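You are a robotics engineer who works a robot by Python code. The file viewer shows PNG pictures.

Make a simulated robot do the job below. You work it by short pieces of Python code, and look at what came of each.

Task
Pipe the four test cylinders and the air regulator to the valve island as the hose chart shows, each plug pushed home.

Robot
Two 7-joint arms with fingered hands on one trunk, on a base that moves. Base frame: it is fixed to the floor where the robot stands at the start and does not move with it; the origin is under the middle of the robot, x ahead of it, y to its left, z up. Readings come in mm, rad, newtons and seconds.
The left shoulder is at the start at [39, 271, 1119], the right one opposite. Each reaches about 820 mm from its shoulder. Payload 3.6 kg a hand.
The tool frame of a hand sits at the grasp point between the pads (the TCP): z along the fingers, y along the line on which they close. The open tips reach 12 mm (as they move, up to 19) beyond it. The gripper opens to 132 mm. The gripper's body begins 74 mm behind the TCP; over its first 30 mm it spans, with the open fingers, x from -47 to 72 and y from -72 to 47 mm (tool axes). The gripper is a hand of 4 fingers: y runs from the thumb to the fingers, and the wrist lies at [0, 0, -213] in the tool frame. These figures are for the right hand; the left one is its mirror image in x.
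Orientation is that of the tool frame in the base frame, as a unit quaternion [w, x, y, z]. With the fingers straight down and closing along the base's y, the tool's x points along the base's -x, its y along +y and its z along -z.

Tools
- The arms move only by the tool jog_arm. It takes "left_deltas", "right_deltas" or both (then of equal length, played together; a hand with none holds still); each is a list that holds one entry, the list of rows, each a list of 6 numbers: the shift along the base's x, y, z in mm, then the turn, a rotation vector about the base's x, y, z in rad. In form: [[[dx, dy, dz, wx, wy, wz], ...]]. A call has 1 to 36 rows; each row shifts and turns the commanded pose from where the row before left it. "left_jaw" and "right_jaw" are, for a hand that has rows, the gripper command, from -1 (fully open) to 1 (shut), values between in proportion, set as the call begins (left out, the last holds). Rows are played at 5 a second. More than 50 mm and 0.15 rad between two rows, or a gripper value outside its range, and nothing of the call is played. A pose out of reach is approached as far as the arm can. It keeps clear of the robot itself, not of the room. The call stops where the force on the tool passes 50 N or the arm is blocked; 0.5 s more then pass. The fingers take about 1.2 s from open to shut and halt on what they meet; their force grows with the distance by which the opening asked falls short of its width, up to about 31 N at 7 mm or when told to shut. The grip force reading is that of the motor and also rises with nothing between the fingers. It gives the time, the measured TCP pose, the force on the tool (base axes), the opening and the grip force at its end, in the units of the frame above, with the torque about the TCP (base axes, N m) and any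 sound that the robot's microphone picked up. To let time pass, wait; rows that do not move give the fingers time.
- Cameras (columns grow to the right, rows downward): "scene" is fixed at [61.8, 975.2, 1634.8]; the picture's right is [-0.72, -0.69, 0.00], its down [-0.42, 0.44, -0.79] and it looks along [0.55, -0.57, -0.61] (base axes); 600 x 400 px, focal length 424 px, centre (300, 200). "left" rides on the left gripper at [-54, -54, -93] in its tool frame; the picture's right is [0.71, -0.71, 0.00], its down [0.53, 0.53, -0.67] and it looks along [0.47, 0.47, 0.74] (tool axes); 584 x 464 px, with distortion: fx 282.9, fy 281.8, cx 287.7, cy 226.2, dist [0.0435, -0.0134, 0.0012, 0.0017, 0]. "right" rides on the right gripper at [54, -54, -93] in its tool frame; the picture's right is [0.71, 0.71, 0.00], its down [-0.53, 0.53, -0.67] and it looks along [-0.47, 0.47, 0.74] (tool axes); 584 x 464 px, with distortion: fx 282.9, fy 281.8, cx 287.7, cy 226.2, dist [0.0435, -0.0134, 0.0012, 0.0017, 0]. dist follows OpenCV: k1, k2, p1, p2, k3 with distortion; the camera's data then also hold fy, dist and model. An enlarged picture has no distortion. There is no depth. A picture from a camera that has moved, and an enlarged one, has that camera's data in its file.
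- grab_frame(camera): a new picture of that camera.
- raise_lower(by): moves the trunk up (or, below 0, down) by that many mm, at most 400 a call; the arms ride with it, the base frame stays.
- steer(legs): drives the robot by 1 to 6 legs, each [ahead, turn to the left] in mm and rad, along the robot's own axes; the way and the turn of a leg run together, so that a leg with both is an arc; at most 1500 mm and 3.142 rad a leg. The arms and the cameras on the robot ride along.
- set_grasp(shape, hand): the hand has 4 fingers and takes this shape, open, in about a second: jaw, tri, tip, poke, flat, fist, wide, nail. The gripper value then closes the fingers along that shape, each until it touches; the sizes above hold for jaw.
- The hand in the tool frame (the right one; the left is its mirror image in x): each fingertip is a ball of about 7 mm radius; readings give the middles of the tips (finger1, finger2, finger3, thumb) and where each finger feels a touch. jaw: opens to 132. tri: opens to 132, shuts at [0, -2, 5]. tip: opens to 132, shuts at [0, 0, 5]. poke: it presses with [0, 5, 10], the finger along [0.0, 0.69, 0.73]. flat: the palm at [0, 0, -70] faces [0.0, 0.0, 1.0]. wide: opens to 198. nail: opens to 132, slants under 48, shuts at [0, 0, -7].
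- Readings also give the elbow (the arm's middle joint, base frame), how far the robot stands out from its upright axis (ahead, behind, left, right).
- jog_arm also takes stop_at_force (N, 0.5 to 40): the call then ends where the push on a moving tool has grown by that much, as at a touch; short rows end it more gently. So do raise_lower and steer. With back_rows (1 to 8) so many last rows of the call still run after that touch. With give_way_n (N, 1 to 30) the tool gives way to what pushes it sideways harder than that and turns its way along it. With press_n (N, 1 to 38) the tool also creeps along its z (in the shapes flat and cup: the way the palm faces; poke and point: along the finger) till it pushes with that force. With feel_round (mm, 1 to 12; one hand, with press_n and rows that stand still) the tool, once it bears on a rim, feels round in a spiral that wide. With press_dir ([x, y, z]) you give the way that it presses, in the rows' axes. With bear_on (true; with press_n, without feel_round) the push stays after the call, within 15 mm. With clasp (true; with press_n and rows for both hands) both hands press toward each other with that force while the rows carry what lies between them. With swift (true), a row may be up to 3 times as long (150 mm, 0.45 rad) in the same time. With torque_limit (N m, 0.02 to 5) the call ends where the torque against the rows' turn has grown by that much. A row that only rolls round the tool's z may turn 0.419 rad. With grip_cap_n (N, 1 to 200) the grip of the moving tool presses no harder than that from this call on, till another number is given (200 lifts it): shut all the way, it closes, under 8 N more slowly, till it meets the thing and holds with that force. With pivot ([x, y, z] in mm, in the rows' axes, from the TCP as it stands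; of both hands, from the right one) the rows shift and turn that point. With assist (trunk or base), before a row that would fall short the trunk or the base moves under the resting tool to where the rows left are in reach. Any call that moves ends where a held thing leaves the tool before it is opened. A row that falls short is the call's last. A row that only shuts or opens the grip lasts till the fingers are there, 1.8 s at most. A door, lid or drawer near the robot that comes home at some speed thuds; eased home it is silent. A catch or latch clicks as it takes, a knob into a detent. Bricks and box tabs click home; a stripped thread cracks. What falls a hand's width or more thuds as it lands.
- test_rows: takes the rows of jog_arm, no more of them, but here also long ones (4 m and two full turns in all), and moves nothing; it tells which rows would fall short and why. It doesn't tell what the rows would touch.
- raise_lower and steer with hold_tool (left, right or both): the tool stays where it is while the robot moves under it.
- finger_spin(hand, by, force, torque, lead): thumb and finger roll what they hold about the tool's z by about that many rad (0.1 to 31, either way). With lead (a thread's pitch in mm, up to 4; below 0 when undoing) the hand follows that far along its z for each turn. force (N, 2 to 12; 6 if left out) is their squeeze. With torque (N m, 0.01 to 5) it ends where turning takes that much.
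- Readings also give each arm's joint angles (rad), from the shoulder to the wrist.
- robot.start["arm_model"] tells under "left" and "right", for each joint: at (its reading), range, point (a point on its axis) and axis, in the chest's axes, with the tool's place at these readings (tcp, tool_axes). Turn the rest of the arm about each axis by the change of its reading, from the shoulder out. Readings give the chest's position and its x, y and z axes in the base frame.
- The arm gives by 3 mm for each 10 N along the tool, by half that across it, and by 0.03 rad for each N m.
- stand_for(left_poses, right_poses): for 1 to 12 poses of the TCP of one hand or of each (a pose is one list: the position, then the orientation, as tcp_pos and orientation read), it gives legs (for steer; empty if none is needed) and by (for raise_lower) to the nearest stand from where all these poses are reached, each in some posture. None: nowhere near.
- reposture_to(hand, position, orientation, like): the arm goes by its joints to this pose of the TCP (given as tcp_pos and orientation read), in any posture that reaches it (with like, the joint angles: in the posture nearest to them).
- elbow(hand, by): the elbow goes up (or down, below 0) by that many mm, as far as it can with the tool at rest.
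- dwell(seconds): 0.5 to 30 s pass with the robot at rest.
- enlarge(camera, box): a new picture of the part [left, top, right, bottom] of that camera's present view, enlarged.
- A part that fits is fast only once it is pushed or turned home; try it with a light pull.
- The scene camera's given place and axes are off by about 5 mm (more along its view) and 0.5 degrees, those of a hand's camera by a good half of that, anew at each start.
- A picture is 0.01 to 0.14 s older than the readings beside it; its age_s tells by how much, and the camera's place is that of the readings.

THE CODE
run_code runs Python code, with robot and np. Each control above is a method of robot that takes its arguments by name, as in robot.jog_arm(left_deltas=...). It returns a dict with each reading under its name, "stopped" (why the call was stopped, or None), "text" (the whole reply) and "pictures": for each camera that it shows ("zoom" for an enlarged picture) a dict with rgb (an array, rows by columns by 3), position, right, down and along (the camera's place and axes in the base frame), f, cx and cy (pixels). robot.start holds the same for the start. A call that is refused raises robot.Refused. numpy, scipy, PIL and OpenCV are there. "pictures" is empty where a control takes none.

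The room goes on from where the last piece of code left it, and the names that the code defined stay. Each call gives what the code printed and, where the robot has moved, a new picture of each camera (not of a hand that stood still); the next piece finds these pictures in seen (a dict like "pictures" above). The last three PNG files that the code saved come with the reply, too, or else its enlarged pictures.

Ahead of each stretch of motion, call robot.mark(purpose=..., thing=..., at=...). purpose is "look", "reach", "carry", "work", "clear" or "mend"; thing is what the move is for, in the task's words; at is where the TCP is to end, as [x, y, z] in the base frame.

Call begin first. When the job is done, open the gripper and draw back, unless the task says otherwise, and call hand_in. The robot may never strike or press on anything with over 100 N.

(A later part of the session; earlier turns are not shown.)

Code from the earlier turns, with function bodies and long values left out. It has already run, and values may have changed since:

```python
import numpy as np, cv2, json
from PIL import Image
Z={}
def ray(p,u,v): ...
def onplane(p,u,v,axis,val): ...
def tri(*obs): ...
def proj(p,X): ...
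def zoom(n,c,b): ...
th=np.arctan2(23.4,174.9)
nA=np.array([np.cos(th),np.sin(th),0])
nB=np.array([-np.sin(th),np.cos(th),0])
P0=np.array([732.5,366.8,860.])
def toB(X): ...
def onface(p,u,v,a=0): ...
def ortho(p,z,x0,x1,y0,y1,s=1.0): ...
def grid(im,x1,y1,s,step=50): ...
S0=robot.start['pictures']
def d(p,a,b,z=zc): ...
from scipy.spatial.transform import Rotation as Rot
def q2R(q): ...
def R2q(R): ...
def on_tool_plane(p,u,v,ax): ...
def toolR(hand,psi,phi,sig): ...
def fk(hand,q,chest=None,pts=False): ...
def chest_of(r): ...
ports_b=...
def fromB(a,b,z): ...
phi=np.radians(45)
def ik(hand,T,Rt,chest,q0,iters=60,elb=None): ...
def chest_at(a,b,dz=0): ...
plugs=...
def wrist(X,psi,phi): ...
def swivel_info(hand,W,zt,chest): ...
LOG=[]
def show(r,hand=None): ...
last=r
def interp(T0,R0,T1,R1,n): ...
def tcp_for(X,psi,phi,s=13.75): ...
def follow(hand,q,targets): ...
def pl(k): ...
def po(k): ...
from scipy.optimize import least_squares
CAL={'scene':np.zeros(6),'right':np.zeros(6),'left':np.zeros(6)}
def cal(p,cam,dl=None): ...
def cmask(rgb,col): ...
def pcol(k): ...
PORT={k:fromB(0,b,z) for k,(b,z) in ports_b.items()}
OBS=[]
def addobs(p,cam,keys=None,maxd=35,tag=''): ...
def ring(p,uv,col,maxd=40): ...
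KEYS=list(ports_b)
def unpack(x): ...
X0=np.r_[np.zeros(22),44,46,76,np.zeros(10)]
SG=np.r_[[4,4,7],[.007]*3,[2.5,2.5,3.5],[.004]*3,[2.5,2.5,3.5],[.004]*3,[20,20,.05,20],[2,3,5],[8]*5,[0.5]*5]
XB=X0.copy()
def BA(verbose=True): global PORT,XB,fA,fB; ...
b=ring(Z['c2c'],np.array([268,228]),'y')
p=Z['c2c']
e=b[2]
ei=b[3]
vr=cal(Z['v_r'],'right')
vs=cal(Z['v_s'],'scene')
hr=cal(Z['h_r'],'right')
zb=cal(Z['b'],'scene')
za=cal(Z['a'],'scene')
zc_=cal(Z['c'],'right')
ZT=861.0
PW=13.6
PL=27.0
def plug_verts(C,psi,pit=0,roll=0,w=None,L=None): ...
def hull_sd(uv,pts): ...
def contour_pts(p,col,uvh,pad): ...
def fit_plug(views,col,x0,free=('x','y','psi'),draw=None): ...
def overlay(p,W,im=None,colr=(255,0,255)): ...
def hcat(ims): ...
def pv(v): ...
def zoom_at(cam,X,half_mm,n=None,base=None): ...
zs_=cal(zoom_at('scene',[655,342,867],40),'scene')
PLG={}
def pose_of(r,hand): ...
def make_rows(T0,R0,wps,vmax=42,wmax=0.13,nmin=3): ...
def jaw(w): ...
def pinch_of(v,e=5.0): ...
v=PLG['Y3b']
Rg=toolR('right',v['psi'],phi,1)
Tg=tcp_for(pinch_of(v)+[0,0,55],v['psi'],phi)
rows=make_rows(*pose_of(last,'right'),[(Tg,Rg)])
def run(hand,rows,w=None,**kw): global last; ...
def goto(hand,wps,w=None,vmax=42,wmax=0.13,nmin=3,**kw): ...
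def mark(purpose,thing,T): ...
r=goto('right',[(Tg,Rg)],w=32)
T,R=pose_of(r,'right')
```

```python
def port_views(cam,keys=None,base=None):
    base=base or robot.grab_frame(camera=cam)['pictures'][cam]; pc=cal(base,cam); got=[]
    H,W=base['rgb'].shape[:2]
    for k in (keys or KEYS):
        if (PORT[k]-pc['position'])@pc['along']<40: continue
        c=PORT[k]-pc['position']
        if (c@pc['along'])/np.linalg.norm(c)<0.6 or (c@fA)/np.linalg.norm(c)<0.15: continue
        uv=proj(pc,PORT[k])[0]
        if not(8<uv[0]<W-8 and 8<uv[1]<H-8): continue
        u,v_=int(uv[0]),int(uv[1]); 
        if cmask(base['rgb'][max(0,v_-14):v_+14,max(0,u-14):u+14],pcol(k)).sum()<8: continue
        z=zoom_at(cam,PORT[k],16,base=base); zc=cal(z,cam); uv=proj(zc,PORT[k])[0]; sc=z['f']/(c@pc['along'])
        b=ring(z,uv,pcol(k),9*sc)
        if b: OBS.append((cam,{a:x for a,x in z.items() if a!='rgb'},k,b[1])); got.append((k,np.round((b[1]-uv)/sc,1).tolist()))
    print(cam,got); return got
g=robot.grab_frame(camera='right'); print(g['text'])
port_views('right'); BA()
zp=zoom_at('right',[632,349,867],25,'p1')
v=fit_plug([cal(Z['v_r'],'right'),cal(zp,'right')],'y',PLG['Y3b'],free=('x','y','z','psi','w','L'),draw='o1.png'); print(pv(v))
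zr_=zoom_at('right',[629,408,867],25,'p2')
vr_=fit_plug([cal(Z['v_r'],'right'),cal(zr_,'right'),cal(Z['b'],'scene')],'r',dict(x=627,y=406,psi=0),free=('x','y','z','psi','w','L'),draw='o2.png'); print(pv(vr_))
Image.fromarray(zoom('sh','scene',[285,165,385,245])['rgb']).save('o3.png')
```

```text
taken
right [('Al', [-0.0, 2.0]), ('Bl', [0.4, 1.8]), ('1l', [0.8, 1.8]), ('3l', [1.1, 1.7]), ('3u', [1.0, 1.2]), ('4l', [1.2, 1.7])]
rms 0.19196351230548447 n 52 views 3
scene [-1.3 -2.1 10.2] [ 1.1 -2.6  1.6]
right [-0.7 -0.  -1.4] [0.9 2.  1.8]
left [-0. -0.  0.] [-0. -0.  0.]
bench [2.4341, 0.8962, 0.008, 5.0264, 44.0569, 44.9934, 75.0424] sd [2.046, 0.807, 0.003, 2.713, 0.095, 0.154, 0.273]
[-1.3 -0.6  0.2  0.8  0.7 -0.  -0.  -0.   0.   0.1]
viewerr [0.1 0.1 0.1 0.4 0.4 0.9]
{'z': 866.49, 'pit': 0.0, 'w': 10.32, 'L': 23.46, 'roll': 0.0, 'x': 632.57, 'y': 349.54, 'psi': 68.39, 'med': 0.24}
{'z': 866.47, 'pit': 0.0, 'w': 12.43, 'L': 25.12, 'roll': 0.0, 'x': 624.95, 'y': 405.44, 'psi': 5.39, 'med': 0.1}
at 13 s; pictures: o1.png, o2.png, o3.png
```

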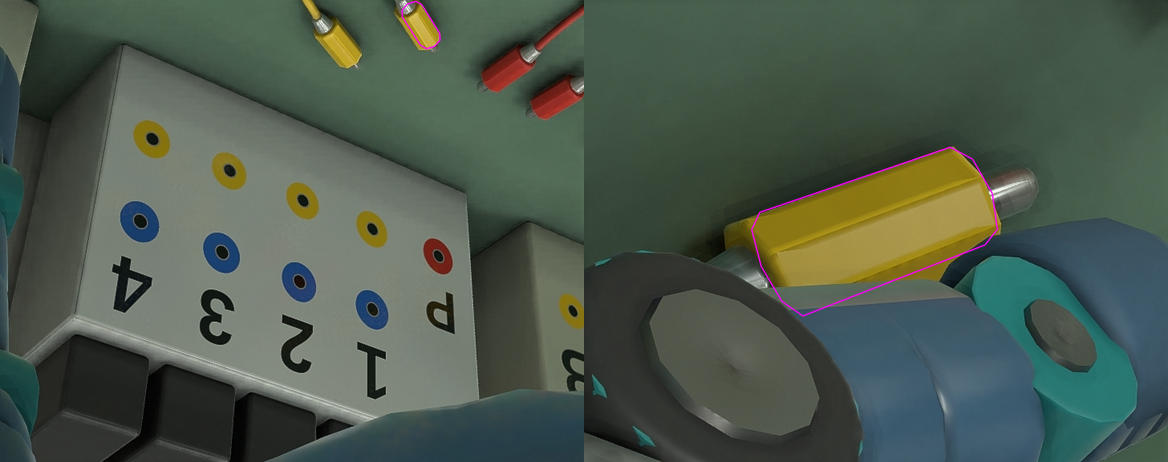

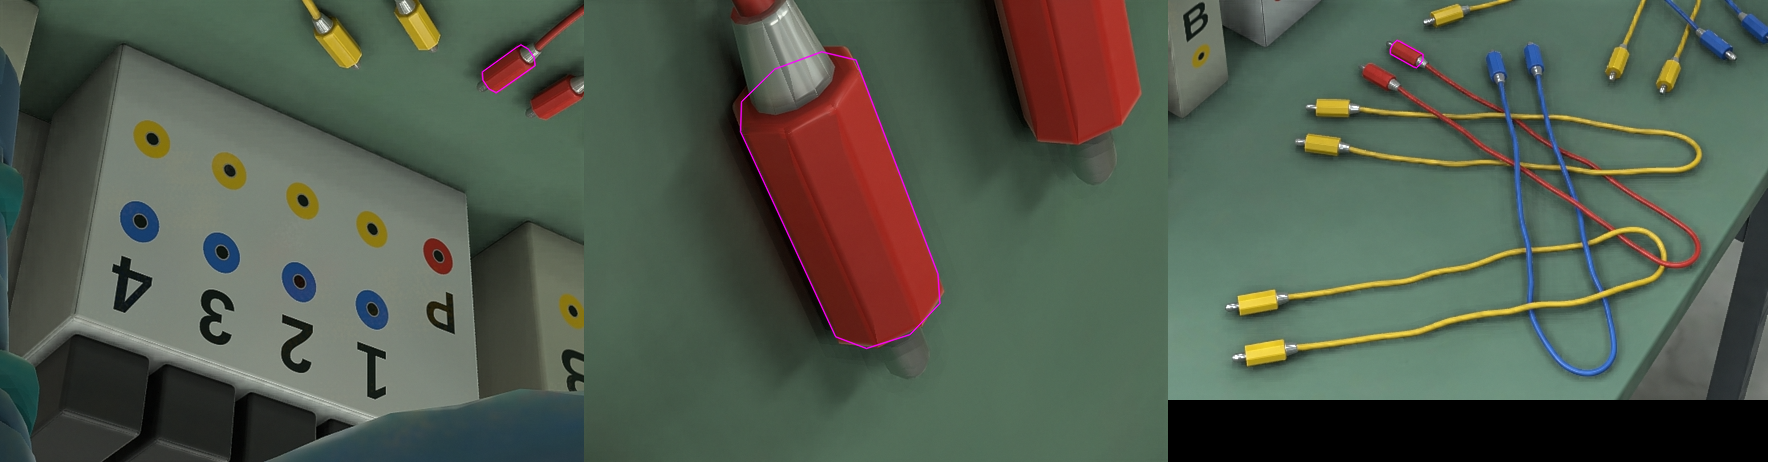

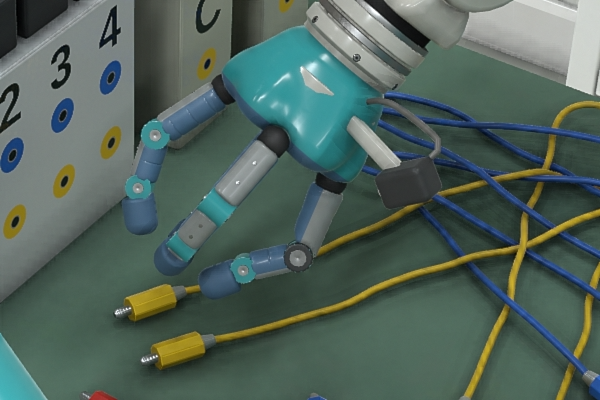

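```python
NS=6
def plug_verts(C,psi,pit=0,roll=0,w=None,L=None):
    w=w or PW; L=L or PL
    d_=np.array([np.cos(psi)*np.cos(pit),np.sin(psi)*np.cos(pit),np.sin(pit)]); l=np.array([-np.sin(psi),np.cos(psi),0]); up=np.cross(d_,l)
    a=-np.pi/2+np.pi/NS+2*np.pi/NS*np.arange(NS)+roll; rr=w/2/np.cos(np.pi/NS)
    ring_=rr*(np.outer(np.cos(a),l)+np.outer(np.sin(a),up))
    return np.vstack([C+d_*L/2+ring_,C-d_*L/2+ring_]),d_
VW=[cal(Z['v_r'],'right'),cal(zr_,'right'),cal(Z['b'],'scene')]
for NS in (8,6):
  for ro in (0.01,0.3,-0.3):
    vr_=fit_plug(VW,'r',dict(x=625,y=405.4,z=866.5,psi=0.08,w=12.5,L=25.5,roll=ro),free=('x','y','z','psi','w','L','roll')); print(NS,pv(vr_))
im=cv2.resize(zr_['rgb'],None,fx=2,fy=2,interpolation=cv2.INTER_CUBIC)
W=plug_verts(np.array([vr_[k] for k in 'xyz']),vr_['psi'],0,vr_['roll'],vr_['w'],vr_['L'])[0]
for q_ in proj(VW[1],W): cv2.circle(im,(int(q_[0]*2),int(q_[1]*2)),3,(255,255,0),-1)
Image.fromarray(np.clip(im[:800,200:900]*1.6,0,255).astype(np.uint8)).save('o1.png')
T,Rl=pose_of(last,'right'); h=cal(Z['sh'],'scene')
for t in last['right_fingertips']: print(t,proj(h,T+Rl@np.array(t)))
def on_tool_plane(p,u,v,ax,off=0):
    o,dd=ray(p,u,v); o=Rl.T@(o-T); dd=Rl.T@dd; return o+dd*((off-o[ax])/dd[ax])
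print('thumb',[on_tool_plane(h,u,v,0,8) for u,v in ((243,271),(298,258))],[on_tool_plane(h,u,v,0) for u,v in ((217,282),(330,183))])
print('f2',[on_tool_plane(h,u,v,0,8) for u,v in ((138,188),(154,135))],[on_tool_plane(h,u,v,0) for u,v in ((141,219),(222,90))])
rc=cal(seen['right'],'right')
print('thumb',[on_tool_plane(rc,u,v,0,8) for u,v in ((240,174),(174,179))],'f1',[on_tool_plane(rc,u,v,1,-8) for u,v in ((347,159),(401,180))])
print(tri((h,243,271),(rc,240,174)),tri((h,298,258),(rc,174,179)))
print(Rl.T@(tri((h,243,271),(rc,240,174))[0]-T),Rl.T@(tri((h,298,258),(rc,174,179))[0]-T))
```

```text
8 {'z': 866.51, 'pit': 0.0, 'w': 12.76, 'L': 24.5, 'roll': -7.85, 'x': 625.06, 'y': 405.45, 'psi': 5.46, 'med': 0.07}
8 {'z': 866.46, 'pit': 0.0, 'w': 12.63, 'L': 24.64, 'roll': 25.6, 'x': 625.03, 'y': 405.33, 'psi': 5.06, 'med': 0.06}
8 {'z': 866.45, 'pit': 0.0, 'w': 12.63, 'L': 24.67, 'roll': -19.45, 'x': 625.02, 'y': 405.33, 'psi': 5.06, 'med': 0.06}
6 {'z': 866.59, 'pit': 0.0, 'w': 12.83, 'L': 23.64, 'roll': 2.26, 'x': 625.24, 'y': 405.36, 'psi': 5.31, 'med': 0.1}
6 {'z': 866.49, 'pit': 0.0, 'w': 11.47, 'L': 26.06, 'roll': 29.21, 'x': 624.79, 'y': 405.38, 'psi': 5.27, 'med': 0.06}
6 {'z': 866.5, 'pit': 0.0, 'w': 11.47, 'L': 26.02, 'roll': -30.71, 'x': 624.81, 'y': 405.38, 'psi': 5.26, 'med': 0.07}
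[21.3, 0.2, 5.2] [[172.8 260.3]]
[-0.4, 22.2, 5.2] [[145.6 225.2]]
[-22.5, -0.3, 4.7] [[184.6 246.3]]
[-0.3, -22.7, 5.0] [[212.2 282.2]]
thumb [array([  8. , -30.4, -11.5]), array([  8. , -46.9, -35.1])] [array([  0. , -24.5,   3.2]), array([  0. , -34.5, -73.5])]
f2 [array([ 8. , 37.4, -8.6]), array([  8. ,  48.7, -34.7])] [array([ 0. , 26.1,  4.2]), array([  0. ,  37.5, -73.5])]
thumb [array([  8. , -30.6, -15.4]), array([  8. , -47.3, -37.1])] f1 [array([ 34.9,  -8. , -11.4]), array([ 46.1,  -8. , -36.6])]
(array([599.8, 336.3, 935.3]), [0.6, 0.6]) (array([579.5, 317.2, 943.5]), [0.0, 0.0])
[  5.9 -29.9 -11.3] [  6.2 -47.  -34.7]
at 13 s; pictures: o1.png
```

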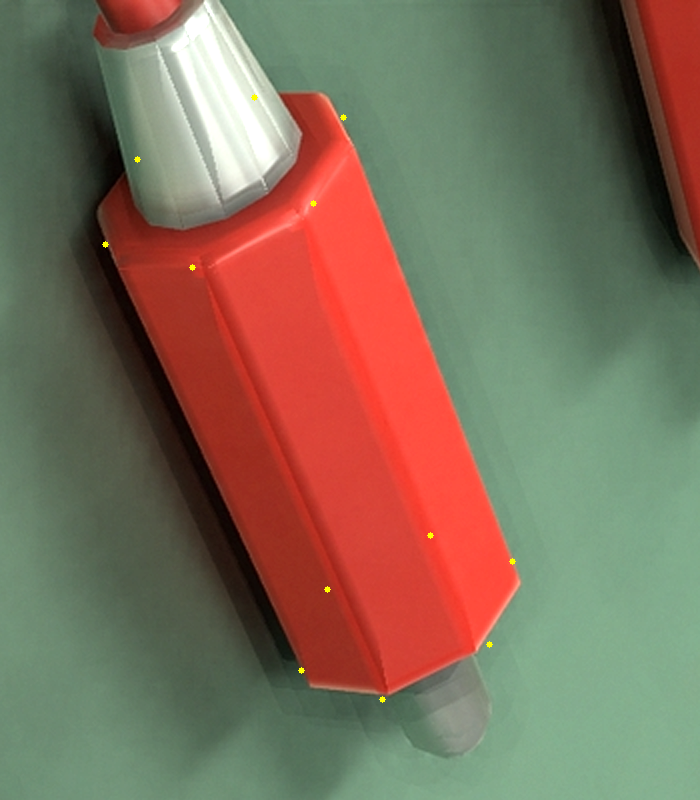

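```python
NS=8
p=VW[1]
rear=np.array([(100,210),(120,265),(205,260),(302,215),(352,145),(322,95)],float); front=np.array([(310,685),(385,693),(475,652),(520,580)],float)
rear=(rear+[200,0]+0.5)/2; front=(front+[200,0]+0.5)/2
best=[]
for k0 in range(8):
  for sg in (1,-1):
    def res(x):
        W=plug_verts(np.array([x[0],x[1],866.5]),x[2],x[6],x[3],x[4],x[5])[0]; uv=proj(p,W)
        i=(k0+sg*np.arange(6))%8
        return np.r_[(uv[8+i]-rear).ravel(),(uv[i[1:5]]-front).ravel()]
    s=least_squares(res,[625,405.4,0.09,0,12.6,25,0]); best.append((s.cost,s.x))
best.sort(key=lambda t:t[0]); print(best[0][0],np.round(best[0][1],3).tolist(),np.degrees(best[0][1][3])%45)
PW=12.6;PL=25.0;ZT=860.2
v=fit_plug([cal(Z['v_r'],'right'),cal(zp,'right'),cal(zoom_at('scene',[632,349,867],30),'scene')],'y',dict(x=632,y=349,z=866.5,psi=np.radians(69)),free=('x','y','z','psi'),draw='o1.png'); print(pv(v))
```

```text
10.460649652881576 [624.468, 405.31, 0.084, -1.038, -12.689, 25.494, 0.002] 30.52410285385281
{'z': 867.22, 'pit': 0.0, 'w': 12.6, 'L': 25.0, 'roll': 0.0, 'x': 632.81, 'y': 347.6, 'psi': 69.08, 'med': 0.39}
at 13 s; pictures: o1.png
```

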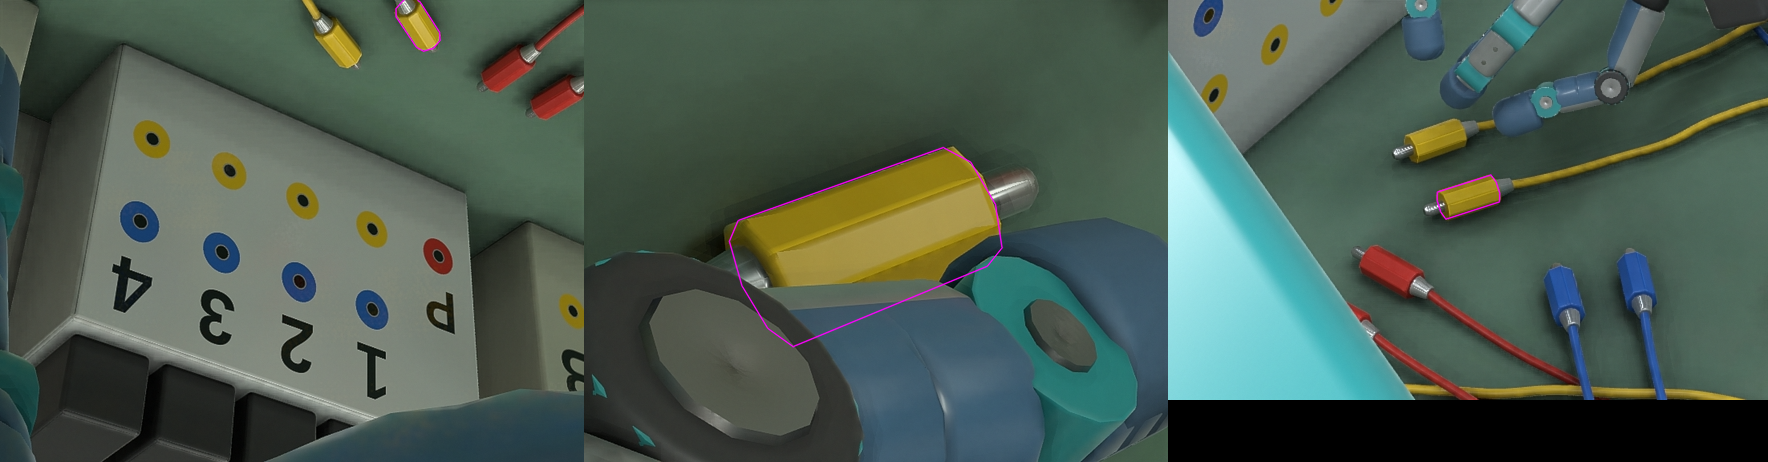

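```python
PW=12.7;PL=25.5; phi=np.radians(55); v['z']=866.7
Rg=toolR('right',v['psi'],phi,1); Tg=tcp_for(pinch_of(v,4.5)+[0,0,14],v['psi'],phi,s=13.7)
r=goto('right',[(Tg,Rg)],w=29,vmax=20); show(r,'right'); T,R=pose_of(r,'right'); print(T-Tg,Rot.from_matrix(R@Rg.T).as_rotvec()*1000)
port_views('right'); BA()
zp2=zoom_at('right',[632,349,867],25,'p3')
v2=fit_plug([cal(zp2,'right')],'y',v,free=('x','y','psi'),draw='o1.png'); print(pv(v2))
Image.fromarray(zoom('sh','scene',[285,185,385,255])['rgb']).save('o3.png')
```

```text
stopped: None t 14.2
right tcp [631.9, 342.9, 892.5] B [-102.9  -10.3   32.5] F [0.7, 0.4, 0.6] w 29.1 gf 0.1 q [1.147, 0.956, -1.11, 1.77, 1.445, -0.576, 0.714] elb [427.6, -72.6, 1034.4]
   tips [[20.7, -0.4, 4.1], [0.2, 20.5, 5.3], [-20.7, -0.1, 4.2], [-0.5, -20.2, 5.5]] []
[ 0.7 -0.5 -2.3] [-2.9  3.3 -3.8]
right [('Al', [0.3, -0.1]), ('Bl', [0.5, -0.2]), ('Bu', [0.8, -0.3]), ('3l', [0.6, -0.0])]
rms 0.19295827871263313 n 56 views 4
scene [-1.  -3.1 10.2] [ 0.7 -2.3  1.8]
right [-0.6  0.5 -2.1] [1.4 1.7 2.4]
left [-0.  0.  0.] [ 0.  0. -0.]
bench [1.9052, 0.6093, 0.0075, 5.8255, 44.025, 44.9694, 75.1076] sd [1.944, 0.659, 0.002, 2.318, 0.085, 0.145, 0.198]
[-1.6 -0.8  0.1  0.9  1.  -0.  -0.  -0.  -0.   0. ]
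viewerr [0.2 0.1 0.1 0.4 0.6 0.6]
{'z': 866.7, 'pit': 0.0, 'w': 12.6, 'L': 25.0, 'roll': 0.0, 'x': 634.75, 'y': 348.84, 'psi': 69.69, 'med': 0.41}
at 14 s; pictures: scene, right, o1.png, o3.png
```

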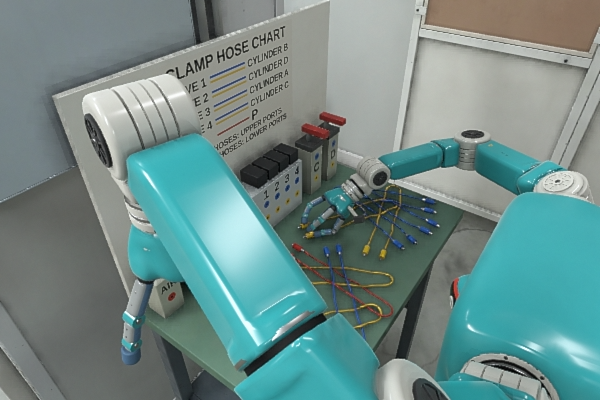

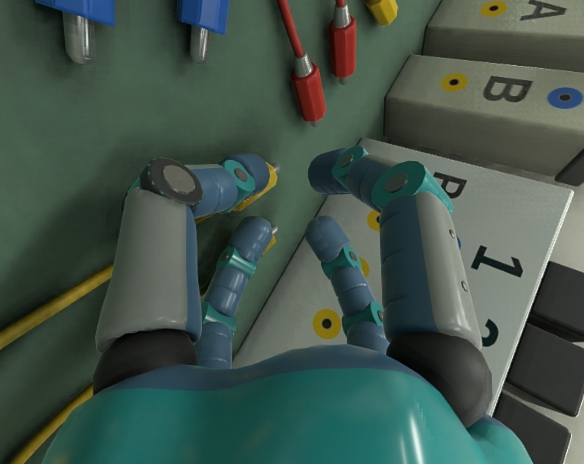

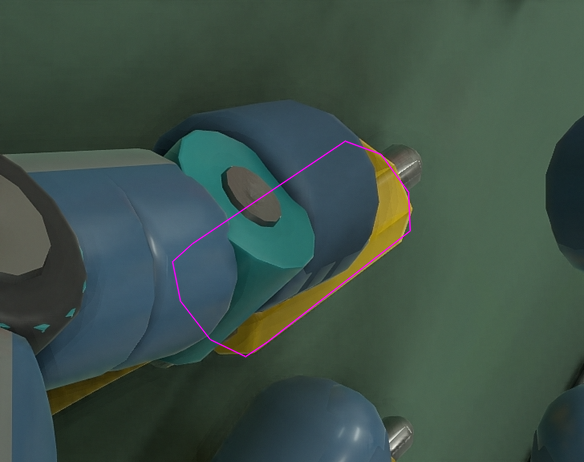

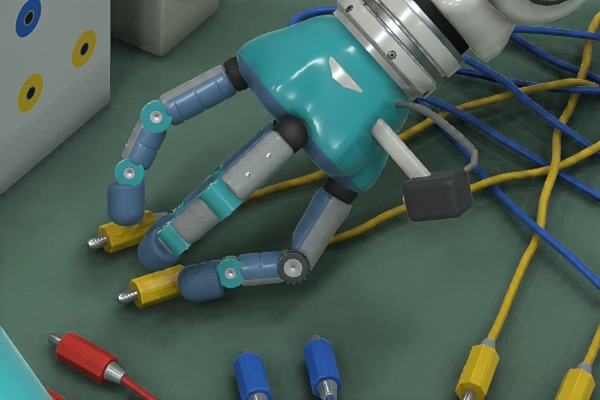

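```python
T,R=pose_of(last,'right'); g=robot.grab_frame(camera='right'); pg=g['pictures']['right']
print(g.keys()); print(R.T@(pg['position']-T), R.T@(last['pictures']['right']['position']-T))
T0_,R0_=pose_of(LOG[0],'right'); print(R0_.T@(Z['p1']['position']-T0_))
T0_,R0_=pose_of(robot.start,'right'); print(R0_.T@(S0['right']['position']-T0_))
VW=[cal(Z['v_r'],'right'),cal(zp,'right'),cal(zp2,'right'),cal(Z['a'],'scene')]
v=fit_plug(VW,'y',dict(x=633.5,y=348,z=867,psi=np.radians(69)),free=('x','y','z','psi'),draw='o1.png'); print(pv(v))
for p in (zp,zp2): print(pv(fit_plug([cal(p,'right')],'y',v,free=('x','y'))))
VW=[cal(Z['v_r'],'right'),cal(zr_,'right'),cal(zoom_at('right',[625,405,867],25),'right'),cal(Z['b'],'scene')]
print(pv(fit_plug(VW,'r',dict(x=625,y=405.4,z=866.5,psi=0.08),free=('x','y','z','psi'),draw='o2.png')))
```

```text
dict_keys(['stopped', 'text', 'taken', 'pictures'])
Traceback (most recent call last):
  File "code23", line 3, in <module>
    print(g.keys()); print(R.T@(pg['position']-T), R.T@(last['pictures']['right']['position']-T))
                                                        ~~~~~~~~~~~~~~~~^^^^^^^^^
KeyError: 'right'
at 14 s; pictures: none, as the robot has not moved
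```

```python
print(R.T@(pg['position']-T))
T0_,R0_=pose_of(LOG[0],'right'); print(R0_.T@(Z['p1']['position']-T0_))
T0_,R0_=pose_of(robot.start,'right'); print(R0_.T@(S0['right']['position']-T0_))
VW=[cal(Z['v_r'],'right'),cal(zp,'right'),cal(zp2,'right'),cal(Z['a'],'scene')]
v=fit_plug(VW,'y',dict(x=633.5,y=348,z=867,psi=np.radians(69)),free=('x','y','z','psi'),draw='o1.png'); print(pv(v))
for p in (zp,zp2): print(pv(fit_plug([cal(p,'right')],'y',v,free=('x','y'))))
VW=[cal(Z['v_r'],'right'),cal(zr_,'right'),cal(zoom_at('right',[625,405,867],25),'right'),cal(Z['b'],'scene')]
print(pv(fit_plug(VW,'r',dict(x=625,y=405.4,z=866.5,psi=0.08),free=('x','y','z','psi'),draw='o2.png')))
for L_ in LOG: print(fk('right',L_['right_joint angles'],chest_of(L_))[0],L_['right_tcp_pos'])
```

```text
[ 54.7 -53.2 -94.3]
[ 53.1 -53.1 -94.4]
[ 54.1 -55.  -93.4]
{'z': 867.99, 'pit': 0.0, 'w': 12.7, 'L': 25.5, 'roll': 0.0, 'x': 632.54, 'y': 347.23, 'psi': 68.97, 'med': 0.44}
{'z': 867.99, 'pit': 0.0, 'w': 12.7, 'L': 25.5, 'roll': 0.0, 'x': 632.51, 'y': 347.09, 'psi': 68.97, 'med': 0.31}
{'z': 867.99, 'pit': 0.0, 'w': 12.7, 'L': 25.5, 'roll': 0.0, 'x': 632.77, 'y': 347.66, 'psi': 68.97, 'med': 0.42}
{'z': 868.43, 'pit': 0.0, 'w': 12.7, 'L': 25.5, 'roll': 0.0, 'x': 623.49, 'y': 404.37, 'psi': 5.92, 'med': 0.32}
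[629.3 346.3 941.5] [630.5, 346.2, 939.4]
[630.  343.3 894.5] [631.9, 342.9, 892.5]
at 14 s; pictures: none, as the robot has not moved
```

```python
v.update(x=632.7,y=347.5)
T,R=pose_of(last,'right'); Tg=tcp_for(pinch_of(v,4.5),v['psi'],phi,s=13.7); dT=Tg-T; print(dT)
rv=Rot.from_matrix(toolR('right',v['psi'],phi,1)@R.T).as_rotvec(); print(rv)
rows=[[dT[0],dT[1],-2.5,0,0,0],[0,0,-2.5,0,0,0],[0,0,-1.5,0,0,0]]+[[0,0,-0.8,0,0,0]]*10
rows=[[float(x) for x in r_] for r_ in rows]
r=run('right',rows,stop_at_force=2.5); print(r['text'])
def tips(r,hand):
    T,R=pose_of(r,hand); return T+np.array(r[hand+'_fingertips'])@R.T
print(tips(r,'right'))
Image.fromarray(hcat([zoom('sh','scene',[285,195,365,255])['rgb'],zoom('rh','right',[220,140,360,260])['rgb']])).save('o3.png')
```

```text
[ -0.8   0.4 -10.4]
[ 0. -0.  0.]
time_s: 16.7
left_tcp_pos: [360.9, 840.8, 1262.1]
left_orientation: [-0.001, -0.072, 0.997, -0.001]
left_wrist_force: [-0.2, -0.2, 0.2]
left_torque: [-0.01, -0.02, 0.02]
left_grip_width: 131.8
left_finger_force: 0.0
left_shape: jaw
left_fingertips: [[-72.7, 0.8, 5.0], [-0.1, 72.2, 5.0], [73.4, -0.3, 5.5], [-0.1, -73.6, 5.7]]
left_joint angles: [2.918, 1.41, -2.391, 1.328, -0.866, 2.014, -1.312]
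left_elbow: [106.0, 846.0, 1336.7]
right_tcp_pos: [631.5, 345.1, 884.0]
right_orientation: [-0.095, 0.485, 0.745, 0.449]
right_wrist_force: [0.1, 0.7, 1.2]
right_torque: [-0.04, -0.06, 0.03]
right_grip_width: 29.1
right_finger_force: 0.0
right_shape: jaw
right_fingertips: [[20.7, -0.4, 4.1], [0.2, 20.5, 5.3], [-20.7, -0.1, 4.2], [-0.5, -20.2, 5.5]]
right_touch: [-, -, [-40.0, -3.9, -3.2], -]
right_joint angles: [1.133, 0.944, -1.117, 1.761, 1.428, -0.564, 0.712]
right_elbow: [427.1, -70.1, 1029.2]
right joints allow a turn about the tool's z of: [2.967, -3.665]
trunk travel left (down, up): [-358.0, 318.0]
robot x, y, heading: [70.7, 353.8, 0.146]
stands out: [592.0, 258.0, 561.0, 535.0]
chest position: [82.4, 352.8, 1080.2]
chest axes: [[0.9879, 0.1434, -0.0589], [-0.1437, 0.9896, -0.0001], [0.0583, 0.0085, 0.9983]]
stopped in row 10 (right hand): the force on the tool changed by as much as was asked; the commanded pose now lies on the row's line, as far along as the tool got
[[621.8 361.3 893.3]
 [649.5 351.9 892.9]
 [643.2 335.1 869.6]
 [617.1 346.4 868.9]]
at 17 s; pictures: scene, right, o3.png
```

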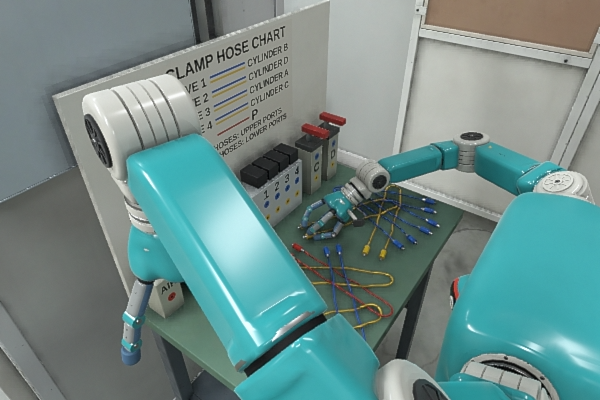

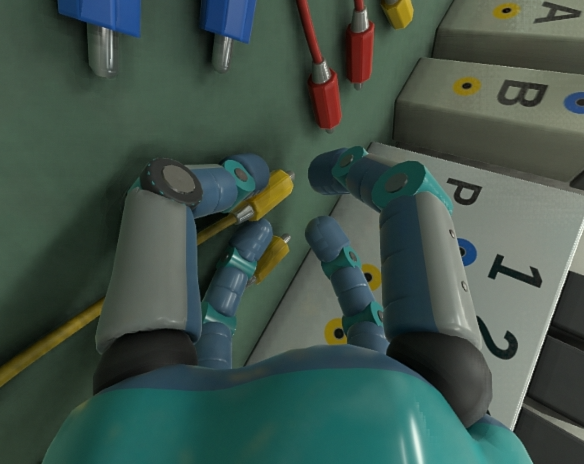

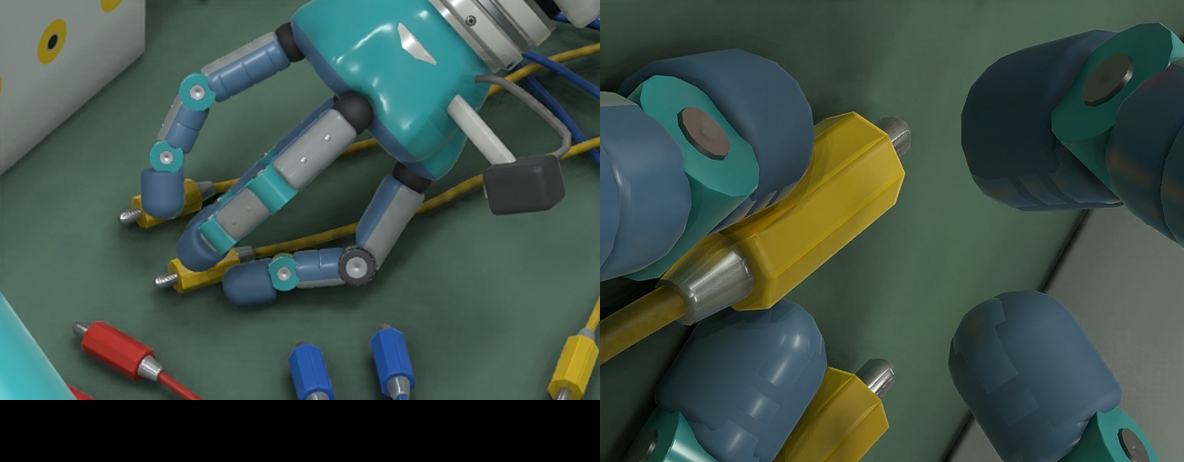

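```python
MR=np.stack([[.70711,.70711,0],[-.52667,.52667,-.66726],[-.47182,.47182,.74482]],1)
ML=np.stack([[.70711,-.70711,0],[.52667,.52667,-.66726],[.47182,.47182,.74482]],1)
MOUNT={'right':(np.array([54,-54,-93.5]),MR),'left':(np.array([-54,-54,-93.5]),ML)}
def tool_from_cam(p,hand):
    Rc=np.stack([p['right'],p['down'],p['along']],1).astype(float); U,_,Vt=np.linalg.svd(Rc); Rc=U@Vt
    R=Rc@MOUNT[hand][1].T; return np.array(p['position'])-R@MOUNT[hand][0],R
T,R=pose_of(last,'right'); Tc,Rc_=tool_from_cam(Z['rh'],'right'); print(Tc-T,Rot.from_matrix(Rc_@R.T).as_rotvec()*1000)
port_views('right'); BA()
zp3=zoom_at('right',[632,349,867],22,'p3')
VW=[cal(Z['v_r'],'right'),cal(zp,'right'),cal(zp3,'right'),cal(Z['a'],'scene')]
v=fit_plug(VW,'y',dict(x=633.5,y=348,z=867,psi=np.radians(69)),free=('x','y','z','psi')); print(pv(v))
v3=fit_plug([cal(zp3,'right')],'y',v,free=('x','y','z','psi'),draw='o1.png'); print(pv(v3))
print(pv(fit_plug([cal(zp3,'right')],'y',v,free=('x','y','psi'))))
for vv in (v,v3):
    d_=np.array([np.cos(vv['psi']),np.sin(vv['psi']),0]); l=np.array([-d_[1],d_[0],0]); rear=np.array([vv[k] for k in 'xyz'])-d_*PL/2
    for t in (Tc+np.array(last['right_fingertips'])@Rc_.T): print(np.array([(t-rear)@d_,(t-rear)@l,(t-rear)[2]]))
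```

```text
[ 0.1 -0.9 -0.9] [ 1.6  1.1 -1.2]
right [('Al', [0.3, -0.5]), ('Bl', [0.1, -0.5])]
rms 0.19217110250512676 n 58 views 5
scene [-1.  -3.  10.2] [ 0.7 -2.4  1.7]
right [-0.5  0.5 -2. ] [1.3 1.7 2.3]
left [-0.  0. -0.] [-0.  0. -0.]
bench [1.8755, 0.7216, 0.0076, 5.8758, 44.0218, 44.965, 75.1002] sd [1.903, 0.633, 0.002, 2.224, 0.082, 0.144, 0.194]
[-1.6 -0.8  0.1  1.   1.  -0.  -0.  -0.  -0.   0. ]
viewerr [0.2 0.2 0.1 0.4 0.6 0.7]
{'z': 866.46, 'pit': 0.0, 'w': 12.7, 'L': 25.5, 'roll': 0.0, 'x': 634.05, 'y': 348.97, 'psi': 69.21, 'med': 0.74}
{'z': 862.37, 'pit': 0.0, 'w': 12.7, 'L': 25.5, 'roll': 0.0, 'x': 641.38, 'y': 353.02, 'psi': 77.79, 'med': 0.74}
{'z': 866.46, 'pit': 0.0, 'w': 12.7, 'L': 25.5, 'roll': 0.0, 'x': 635.28, 'y': 349.4, 'psi': 78.4, 'med': 0.93}
[19.1 15.4 26. ]
[ 20.1 -13.9  25.5]
[  2.2 -13.9   2.2]
[ 3.5 14.6  1.5]
[15.8 20.6 30.1]
[12.4 -8.5 29.6]
[-5.3 -5.9  6.3]
[ 0.3 22.1  5.6]
at 17 s; pictures: o1.png
```

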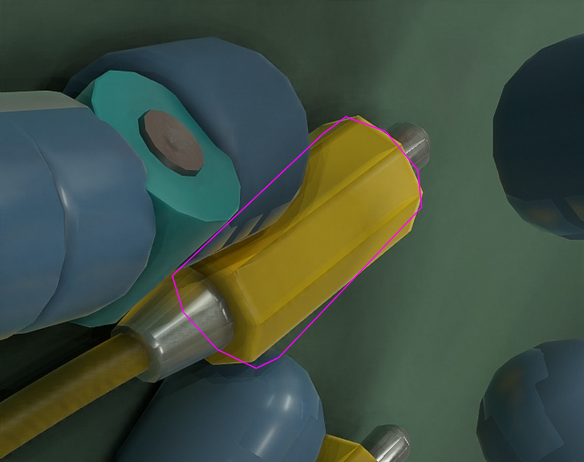

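```python
r=run('right',[[0,0,-0.8,0,0,0],[0,0,0,0,0,0],[0,0,0,0,0,0]],w=0,grip_cap_n=15)
def rtext(r,hand): print('\n'.join(l for l in r['text'].split('\n') if not l.startswith(('left' if hand=='right' else 'right','trunk','robot x','stands','chest'))))
rtext(r,'right'); print(tips(r,'right'))
Image.fromarray(hcat([zoom('sh','scene',[285,195,365,255])['rgb'],zoom('rh','right',[220,140,360,260])['rgb']])).save('o3.png')
```

```text
time_s: 18.1
right_tcp_pos: [631.7, 344.6, 881.0]
right_orientation: [-0.095, 0.486, 0.744, 0.449]
right_wrist_force: [0.4, -0.3, 1.0]
right_mean force: [0.02, -0.17, 1.49]
right_torque: [-0.04, 0.0, 0.01]
right_grip_width: 14.0
right_finger_force: 13.2
right_shape: jaw
right_fingertips: [[5.8, -0.5, 6.5], [0.3, 6.3, 6.0], [-17.2, 0.1, 4.6], [-0.3, -17.3, 5.5]]
right_touch: [-, -, [-14.0, -4.0, 4.2], [-5.1, -14.5, 6.0]]
right_joint angles: [1.131, 0.941, -1.119, 1.759, 1.424, -0.564, 0.714]
right_elbow: [427.8, -70.4, 1028.7]
right joints allow a turn about the tool's z of: [2.967, -3.665]
[[630.3 353.2 880.3]
 [638.4 350.1 881.3]
 [641.9 337.1 868.5]
 [619.5 346.4 867.7]]
at 18 s; pictures: scene, right, o3.png
```

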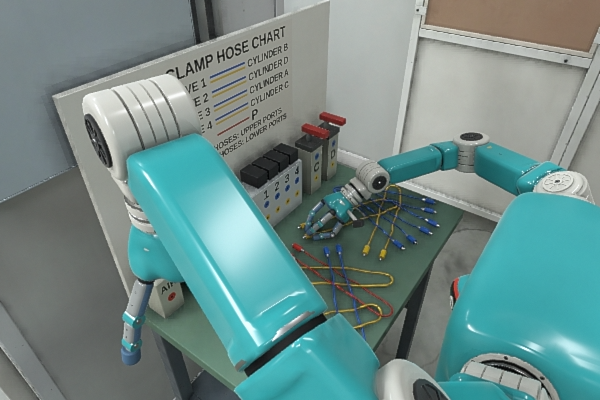

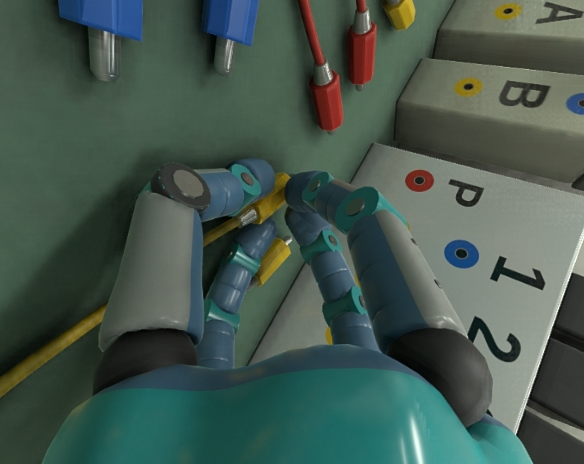

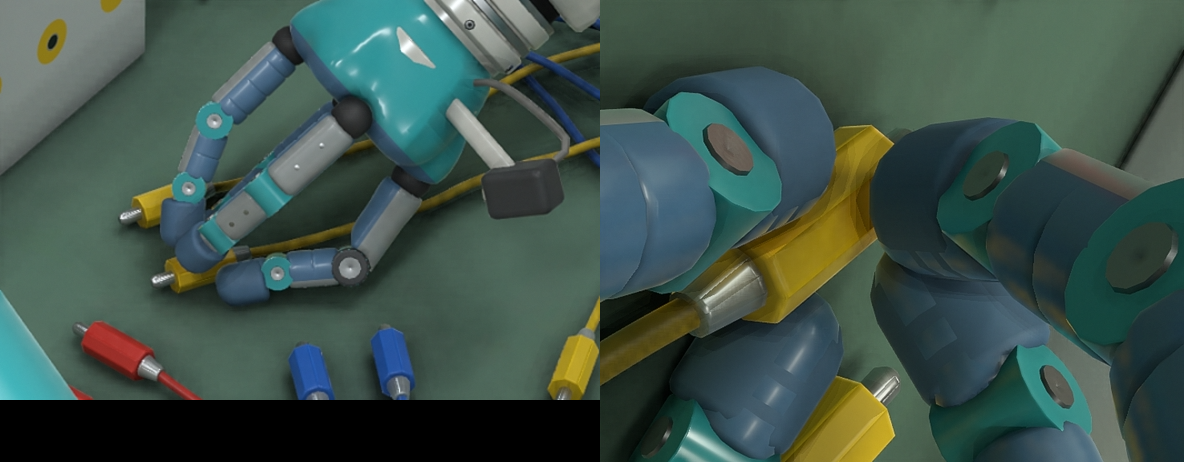

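```python
mark('carry','yellow hose plug to valve 2 lower port',tcp_for(PORT['2l']-21*fA,th,phi,12.2))
r=run('right',[[0,0,dz,0,0,0] for dz in (5,10,13,10,5)]); rtext(r,'right'); print(tips(r,'right'))
Tc,Rc_=tool_from_cam(robot.grab_frame(camera='right')['pictures']['right'],'right'); print(Tc)
Image.fromarray(hcat([zoom_at('scene',Tc+[0,10,-10],25,'s1')['rgb'],zoom('rh','right',[220,140,320,240])['rgb']])).save('o3.png')
```

```text
time_s: 19.6
right_tcp_pos: [630.8, 342.6, 924.3]
right_orientation: [-0.096, 0.486, 0.744, 0.449]
right_wrist_force: [0.6, -0.4, -1.1]
right_torque: [-0.02, -0.01, -0.01]
right_grip_width: 13.7
right_finger_force: 6.5
right_shape: jaw
right_fingertips: [[5.3, 0.0, 4.7], [0.1, 6.2, 5.2], [-14.4, 0.5, 3.9], [0.6, -15.1, 5.0]]
right_touch: [-, -, [-13.1, -3.5, 5.3], [-2.2, -11.7, 5.9]]
right_joint angles: [1.189, 0.979, -1.073, 1.796, 1.473, -0.632, 0.744]
right_elbow: [430.3, -72.7, 1052.5]
right joints allow a turn about the tool's z of: [2.269, -3.665]
[[629.5 349.6 924.6]
 [637.3 347.4 924.9]
 [639.7 336.5 914. ]
 [619.7 344.9 913.1]]
[629.5 344.1 924.8]
at 20 s; pictures: scene, right, o3.png
```

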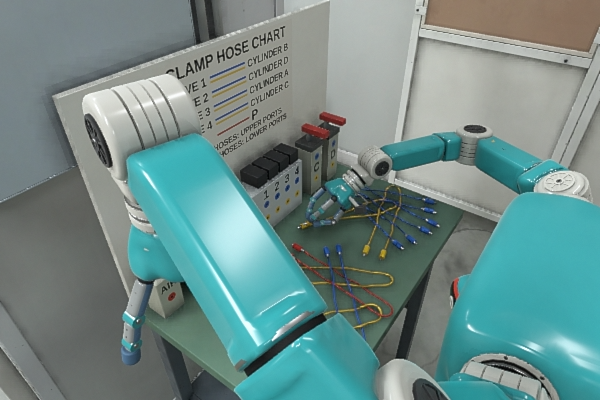

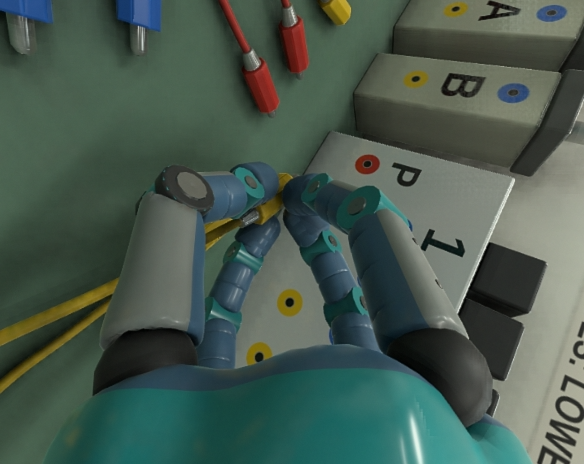

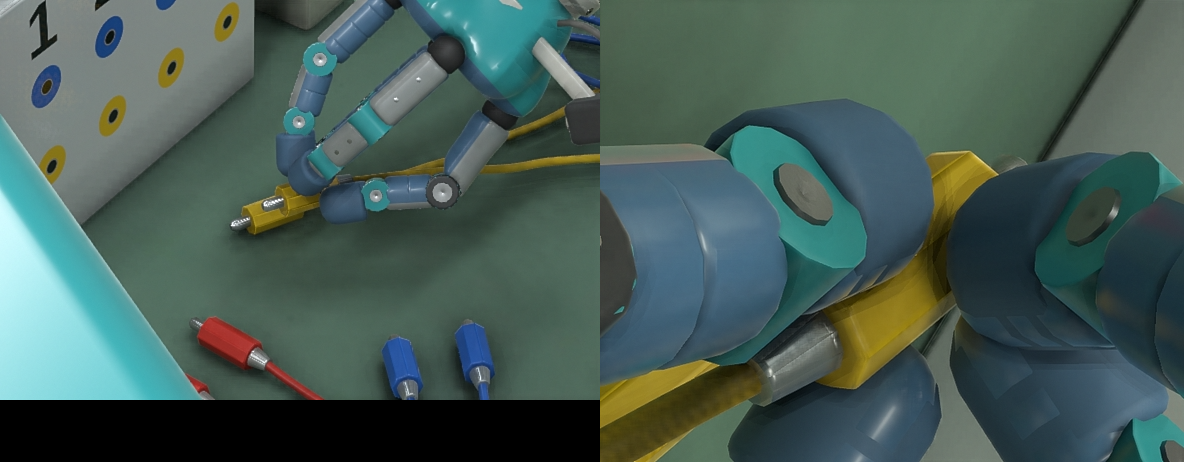

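```python
def big(p,box,k=3,gain=1.3):
    im=p['rgb'][box[1]:box[3],box[0]:box[2]]; im=cv2.resize(im,None,fx=k,fy=k,interpolation=cv2.INTER_CUBIC); im=np.clip(im*gain,0,255).astype(np.uint8)
    for x in range((box[0]//20+1)*20,box[2],20): cv2.line(im,((x-box[0])*k,0),((x-box[0])*k,6),(255,255,255),1); cv2.putText(im,str(x),((x-box[0])*k-12,18),0,0.35,(255,255,255),1)
    for y in range((box[1]//20+1)*20,box[3],20): cv2.line(im,(0,(y-box[1])*k),(6,(y-box[1])*k),(255,255,255),1); cv2.putText(im,str(y),(8,(y-box[1])*k+4),0,0.35,(255,255,255),1)
    return im
Image.fromarray(big(Z['s1'],(230,130,400,250),6)).save('o1.png')
Image.fromarray(big(Z['rh'],(100,120,460,430),3)).save('o2.png')
```

```text
at 20 s; pictures: o1.png, o2.png
```

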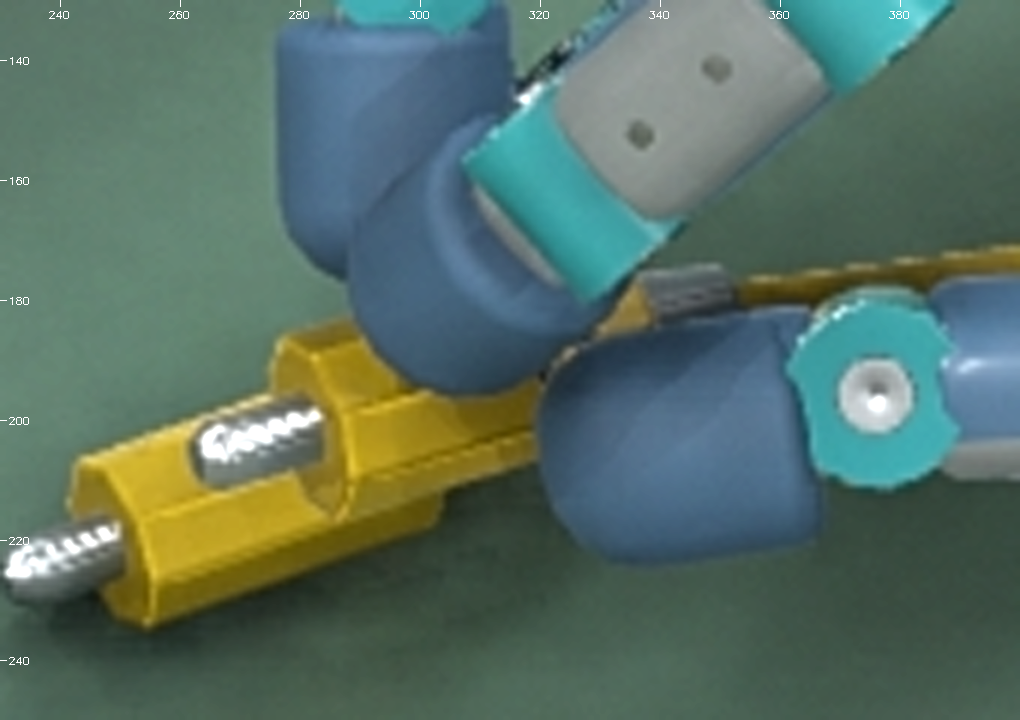

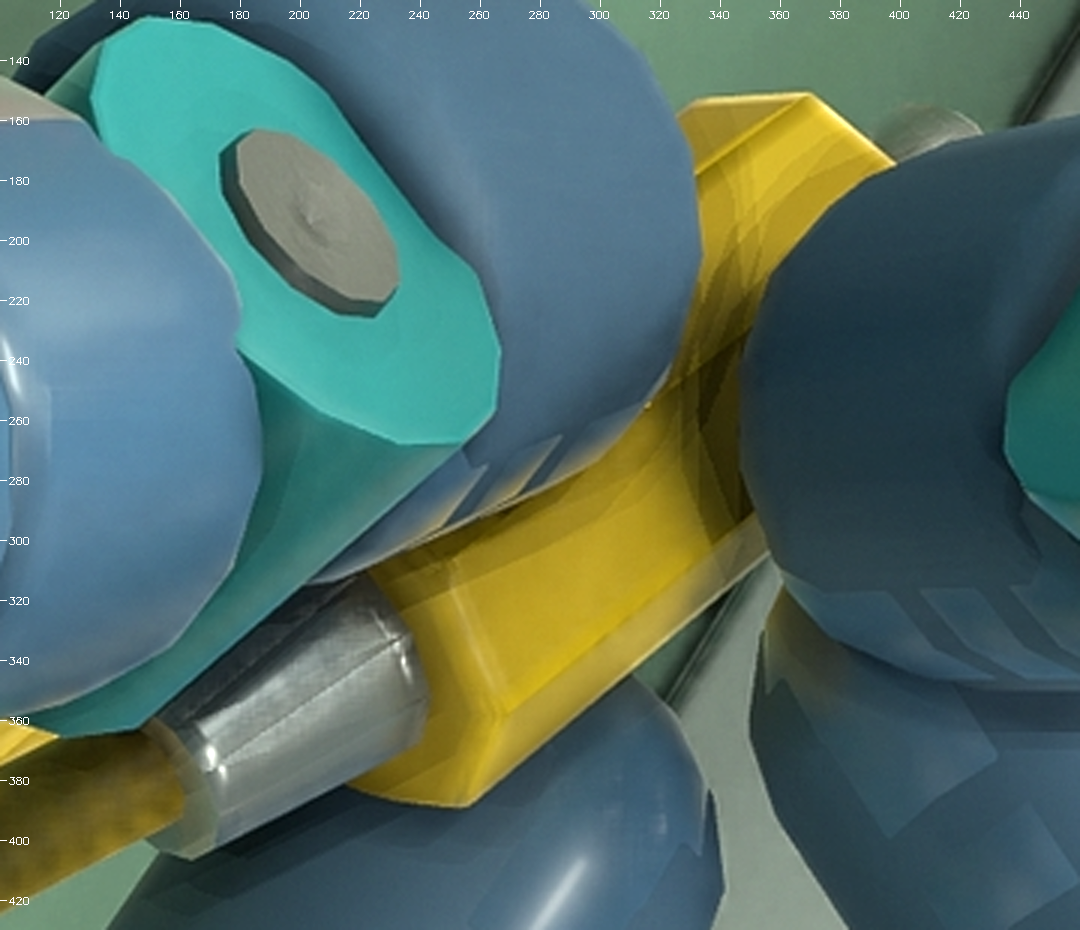

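```python
hs=cal(Z['s1'],'scene'); ho=cal(Z['rh'],'right'); Tc,Rc_=tool_from_cam(Z['rh'],'right')
def Hframe(hand,R):
    # columns: ahead, left, up of the nominal plug frame, for tilt phi
    R0=toolR(hand,0,phi,SIG[hand]); return R@R0.T
SIG={'right':1,'left':-1}
Hm=Hframe('right',Rc_)
for n,a,b in (('screw',(205,195),(376,196)),('collar',(160,383),(353,179)),('tip',(412,180),(264,206))):
    X,e=tri((ho,*a),(hs,*b)); print(n,Hm.T@(X-Tc),e)
for t in last['right_fingertips']: print(Hm.T@Rc_@np.array(t))
port_views('right'); BA()
```

```text
screw [-16.9  22.8  -3.7] [0.5, 0.5]
collar [-17.2   0.3 -11.3] [0.4, 0.4]
tip [ 25.3  -1.1 -12.4] [0.5, 0.5]
[6.  3.7 0.4]
[ 6.8 -4.3  0.7]
[ -2.4 -10.5 -10.3]
[ -1.8  11.1 -11.3]
right [('Al', [0.0, -1.9]), ('Bl', [0.1, -1.8]), ('P', [0.1, -1.7]), ('3l', [0.0, -1.4])]
rms 0.19212217632230422 n 62 views 6
scene [-0.9 -3.  10.2] [ 0.7 -2.5  1.7]
right [-0.4  0.6 -2.1] [1.4 1.9 2.4]
left [-0.  0. -0.] [-0.  0. -0.]
bench [1.7034, 0.9005, 0.0077, 6.0285, 44.0198, 44.9524, 75.0824] sd [1.884, 0.628, 0.002, 2.146, 0.081, 0.142, 0.191]
[-1.7 -0.9  0.1  1.   1.  -0.  -0.  -0.  -0.   0. ]
viewerr [0.1 1.  0.2 0.8 0.6 0.7]
at 20 s; pictures: 105_zoom.png, 106_zoom.png, 107_zoom.png
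```

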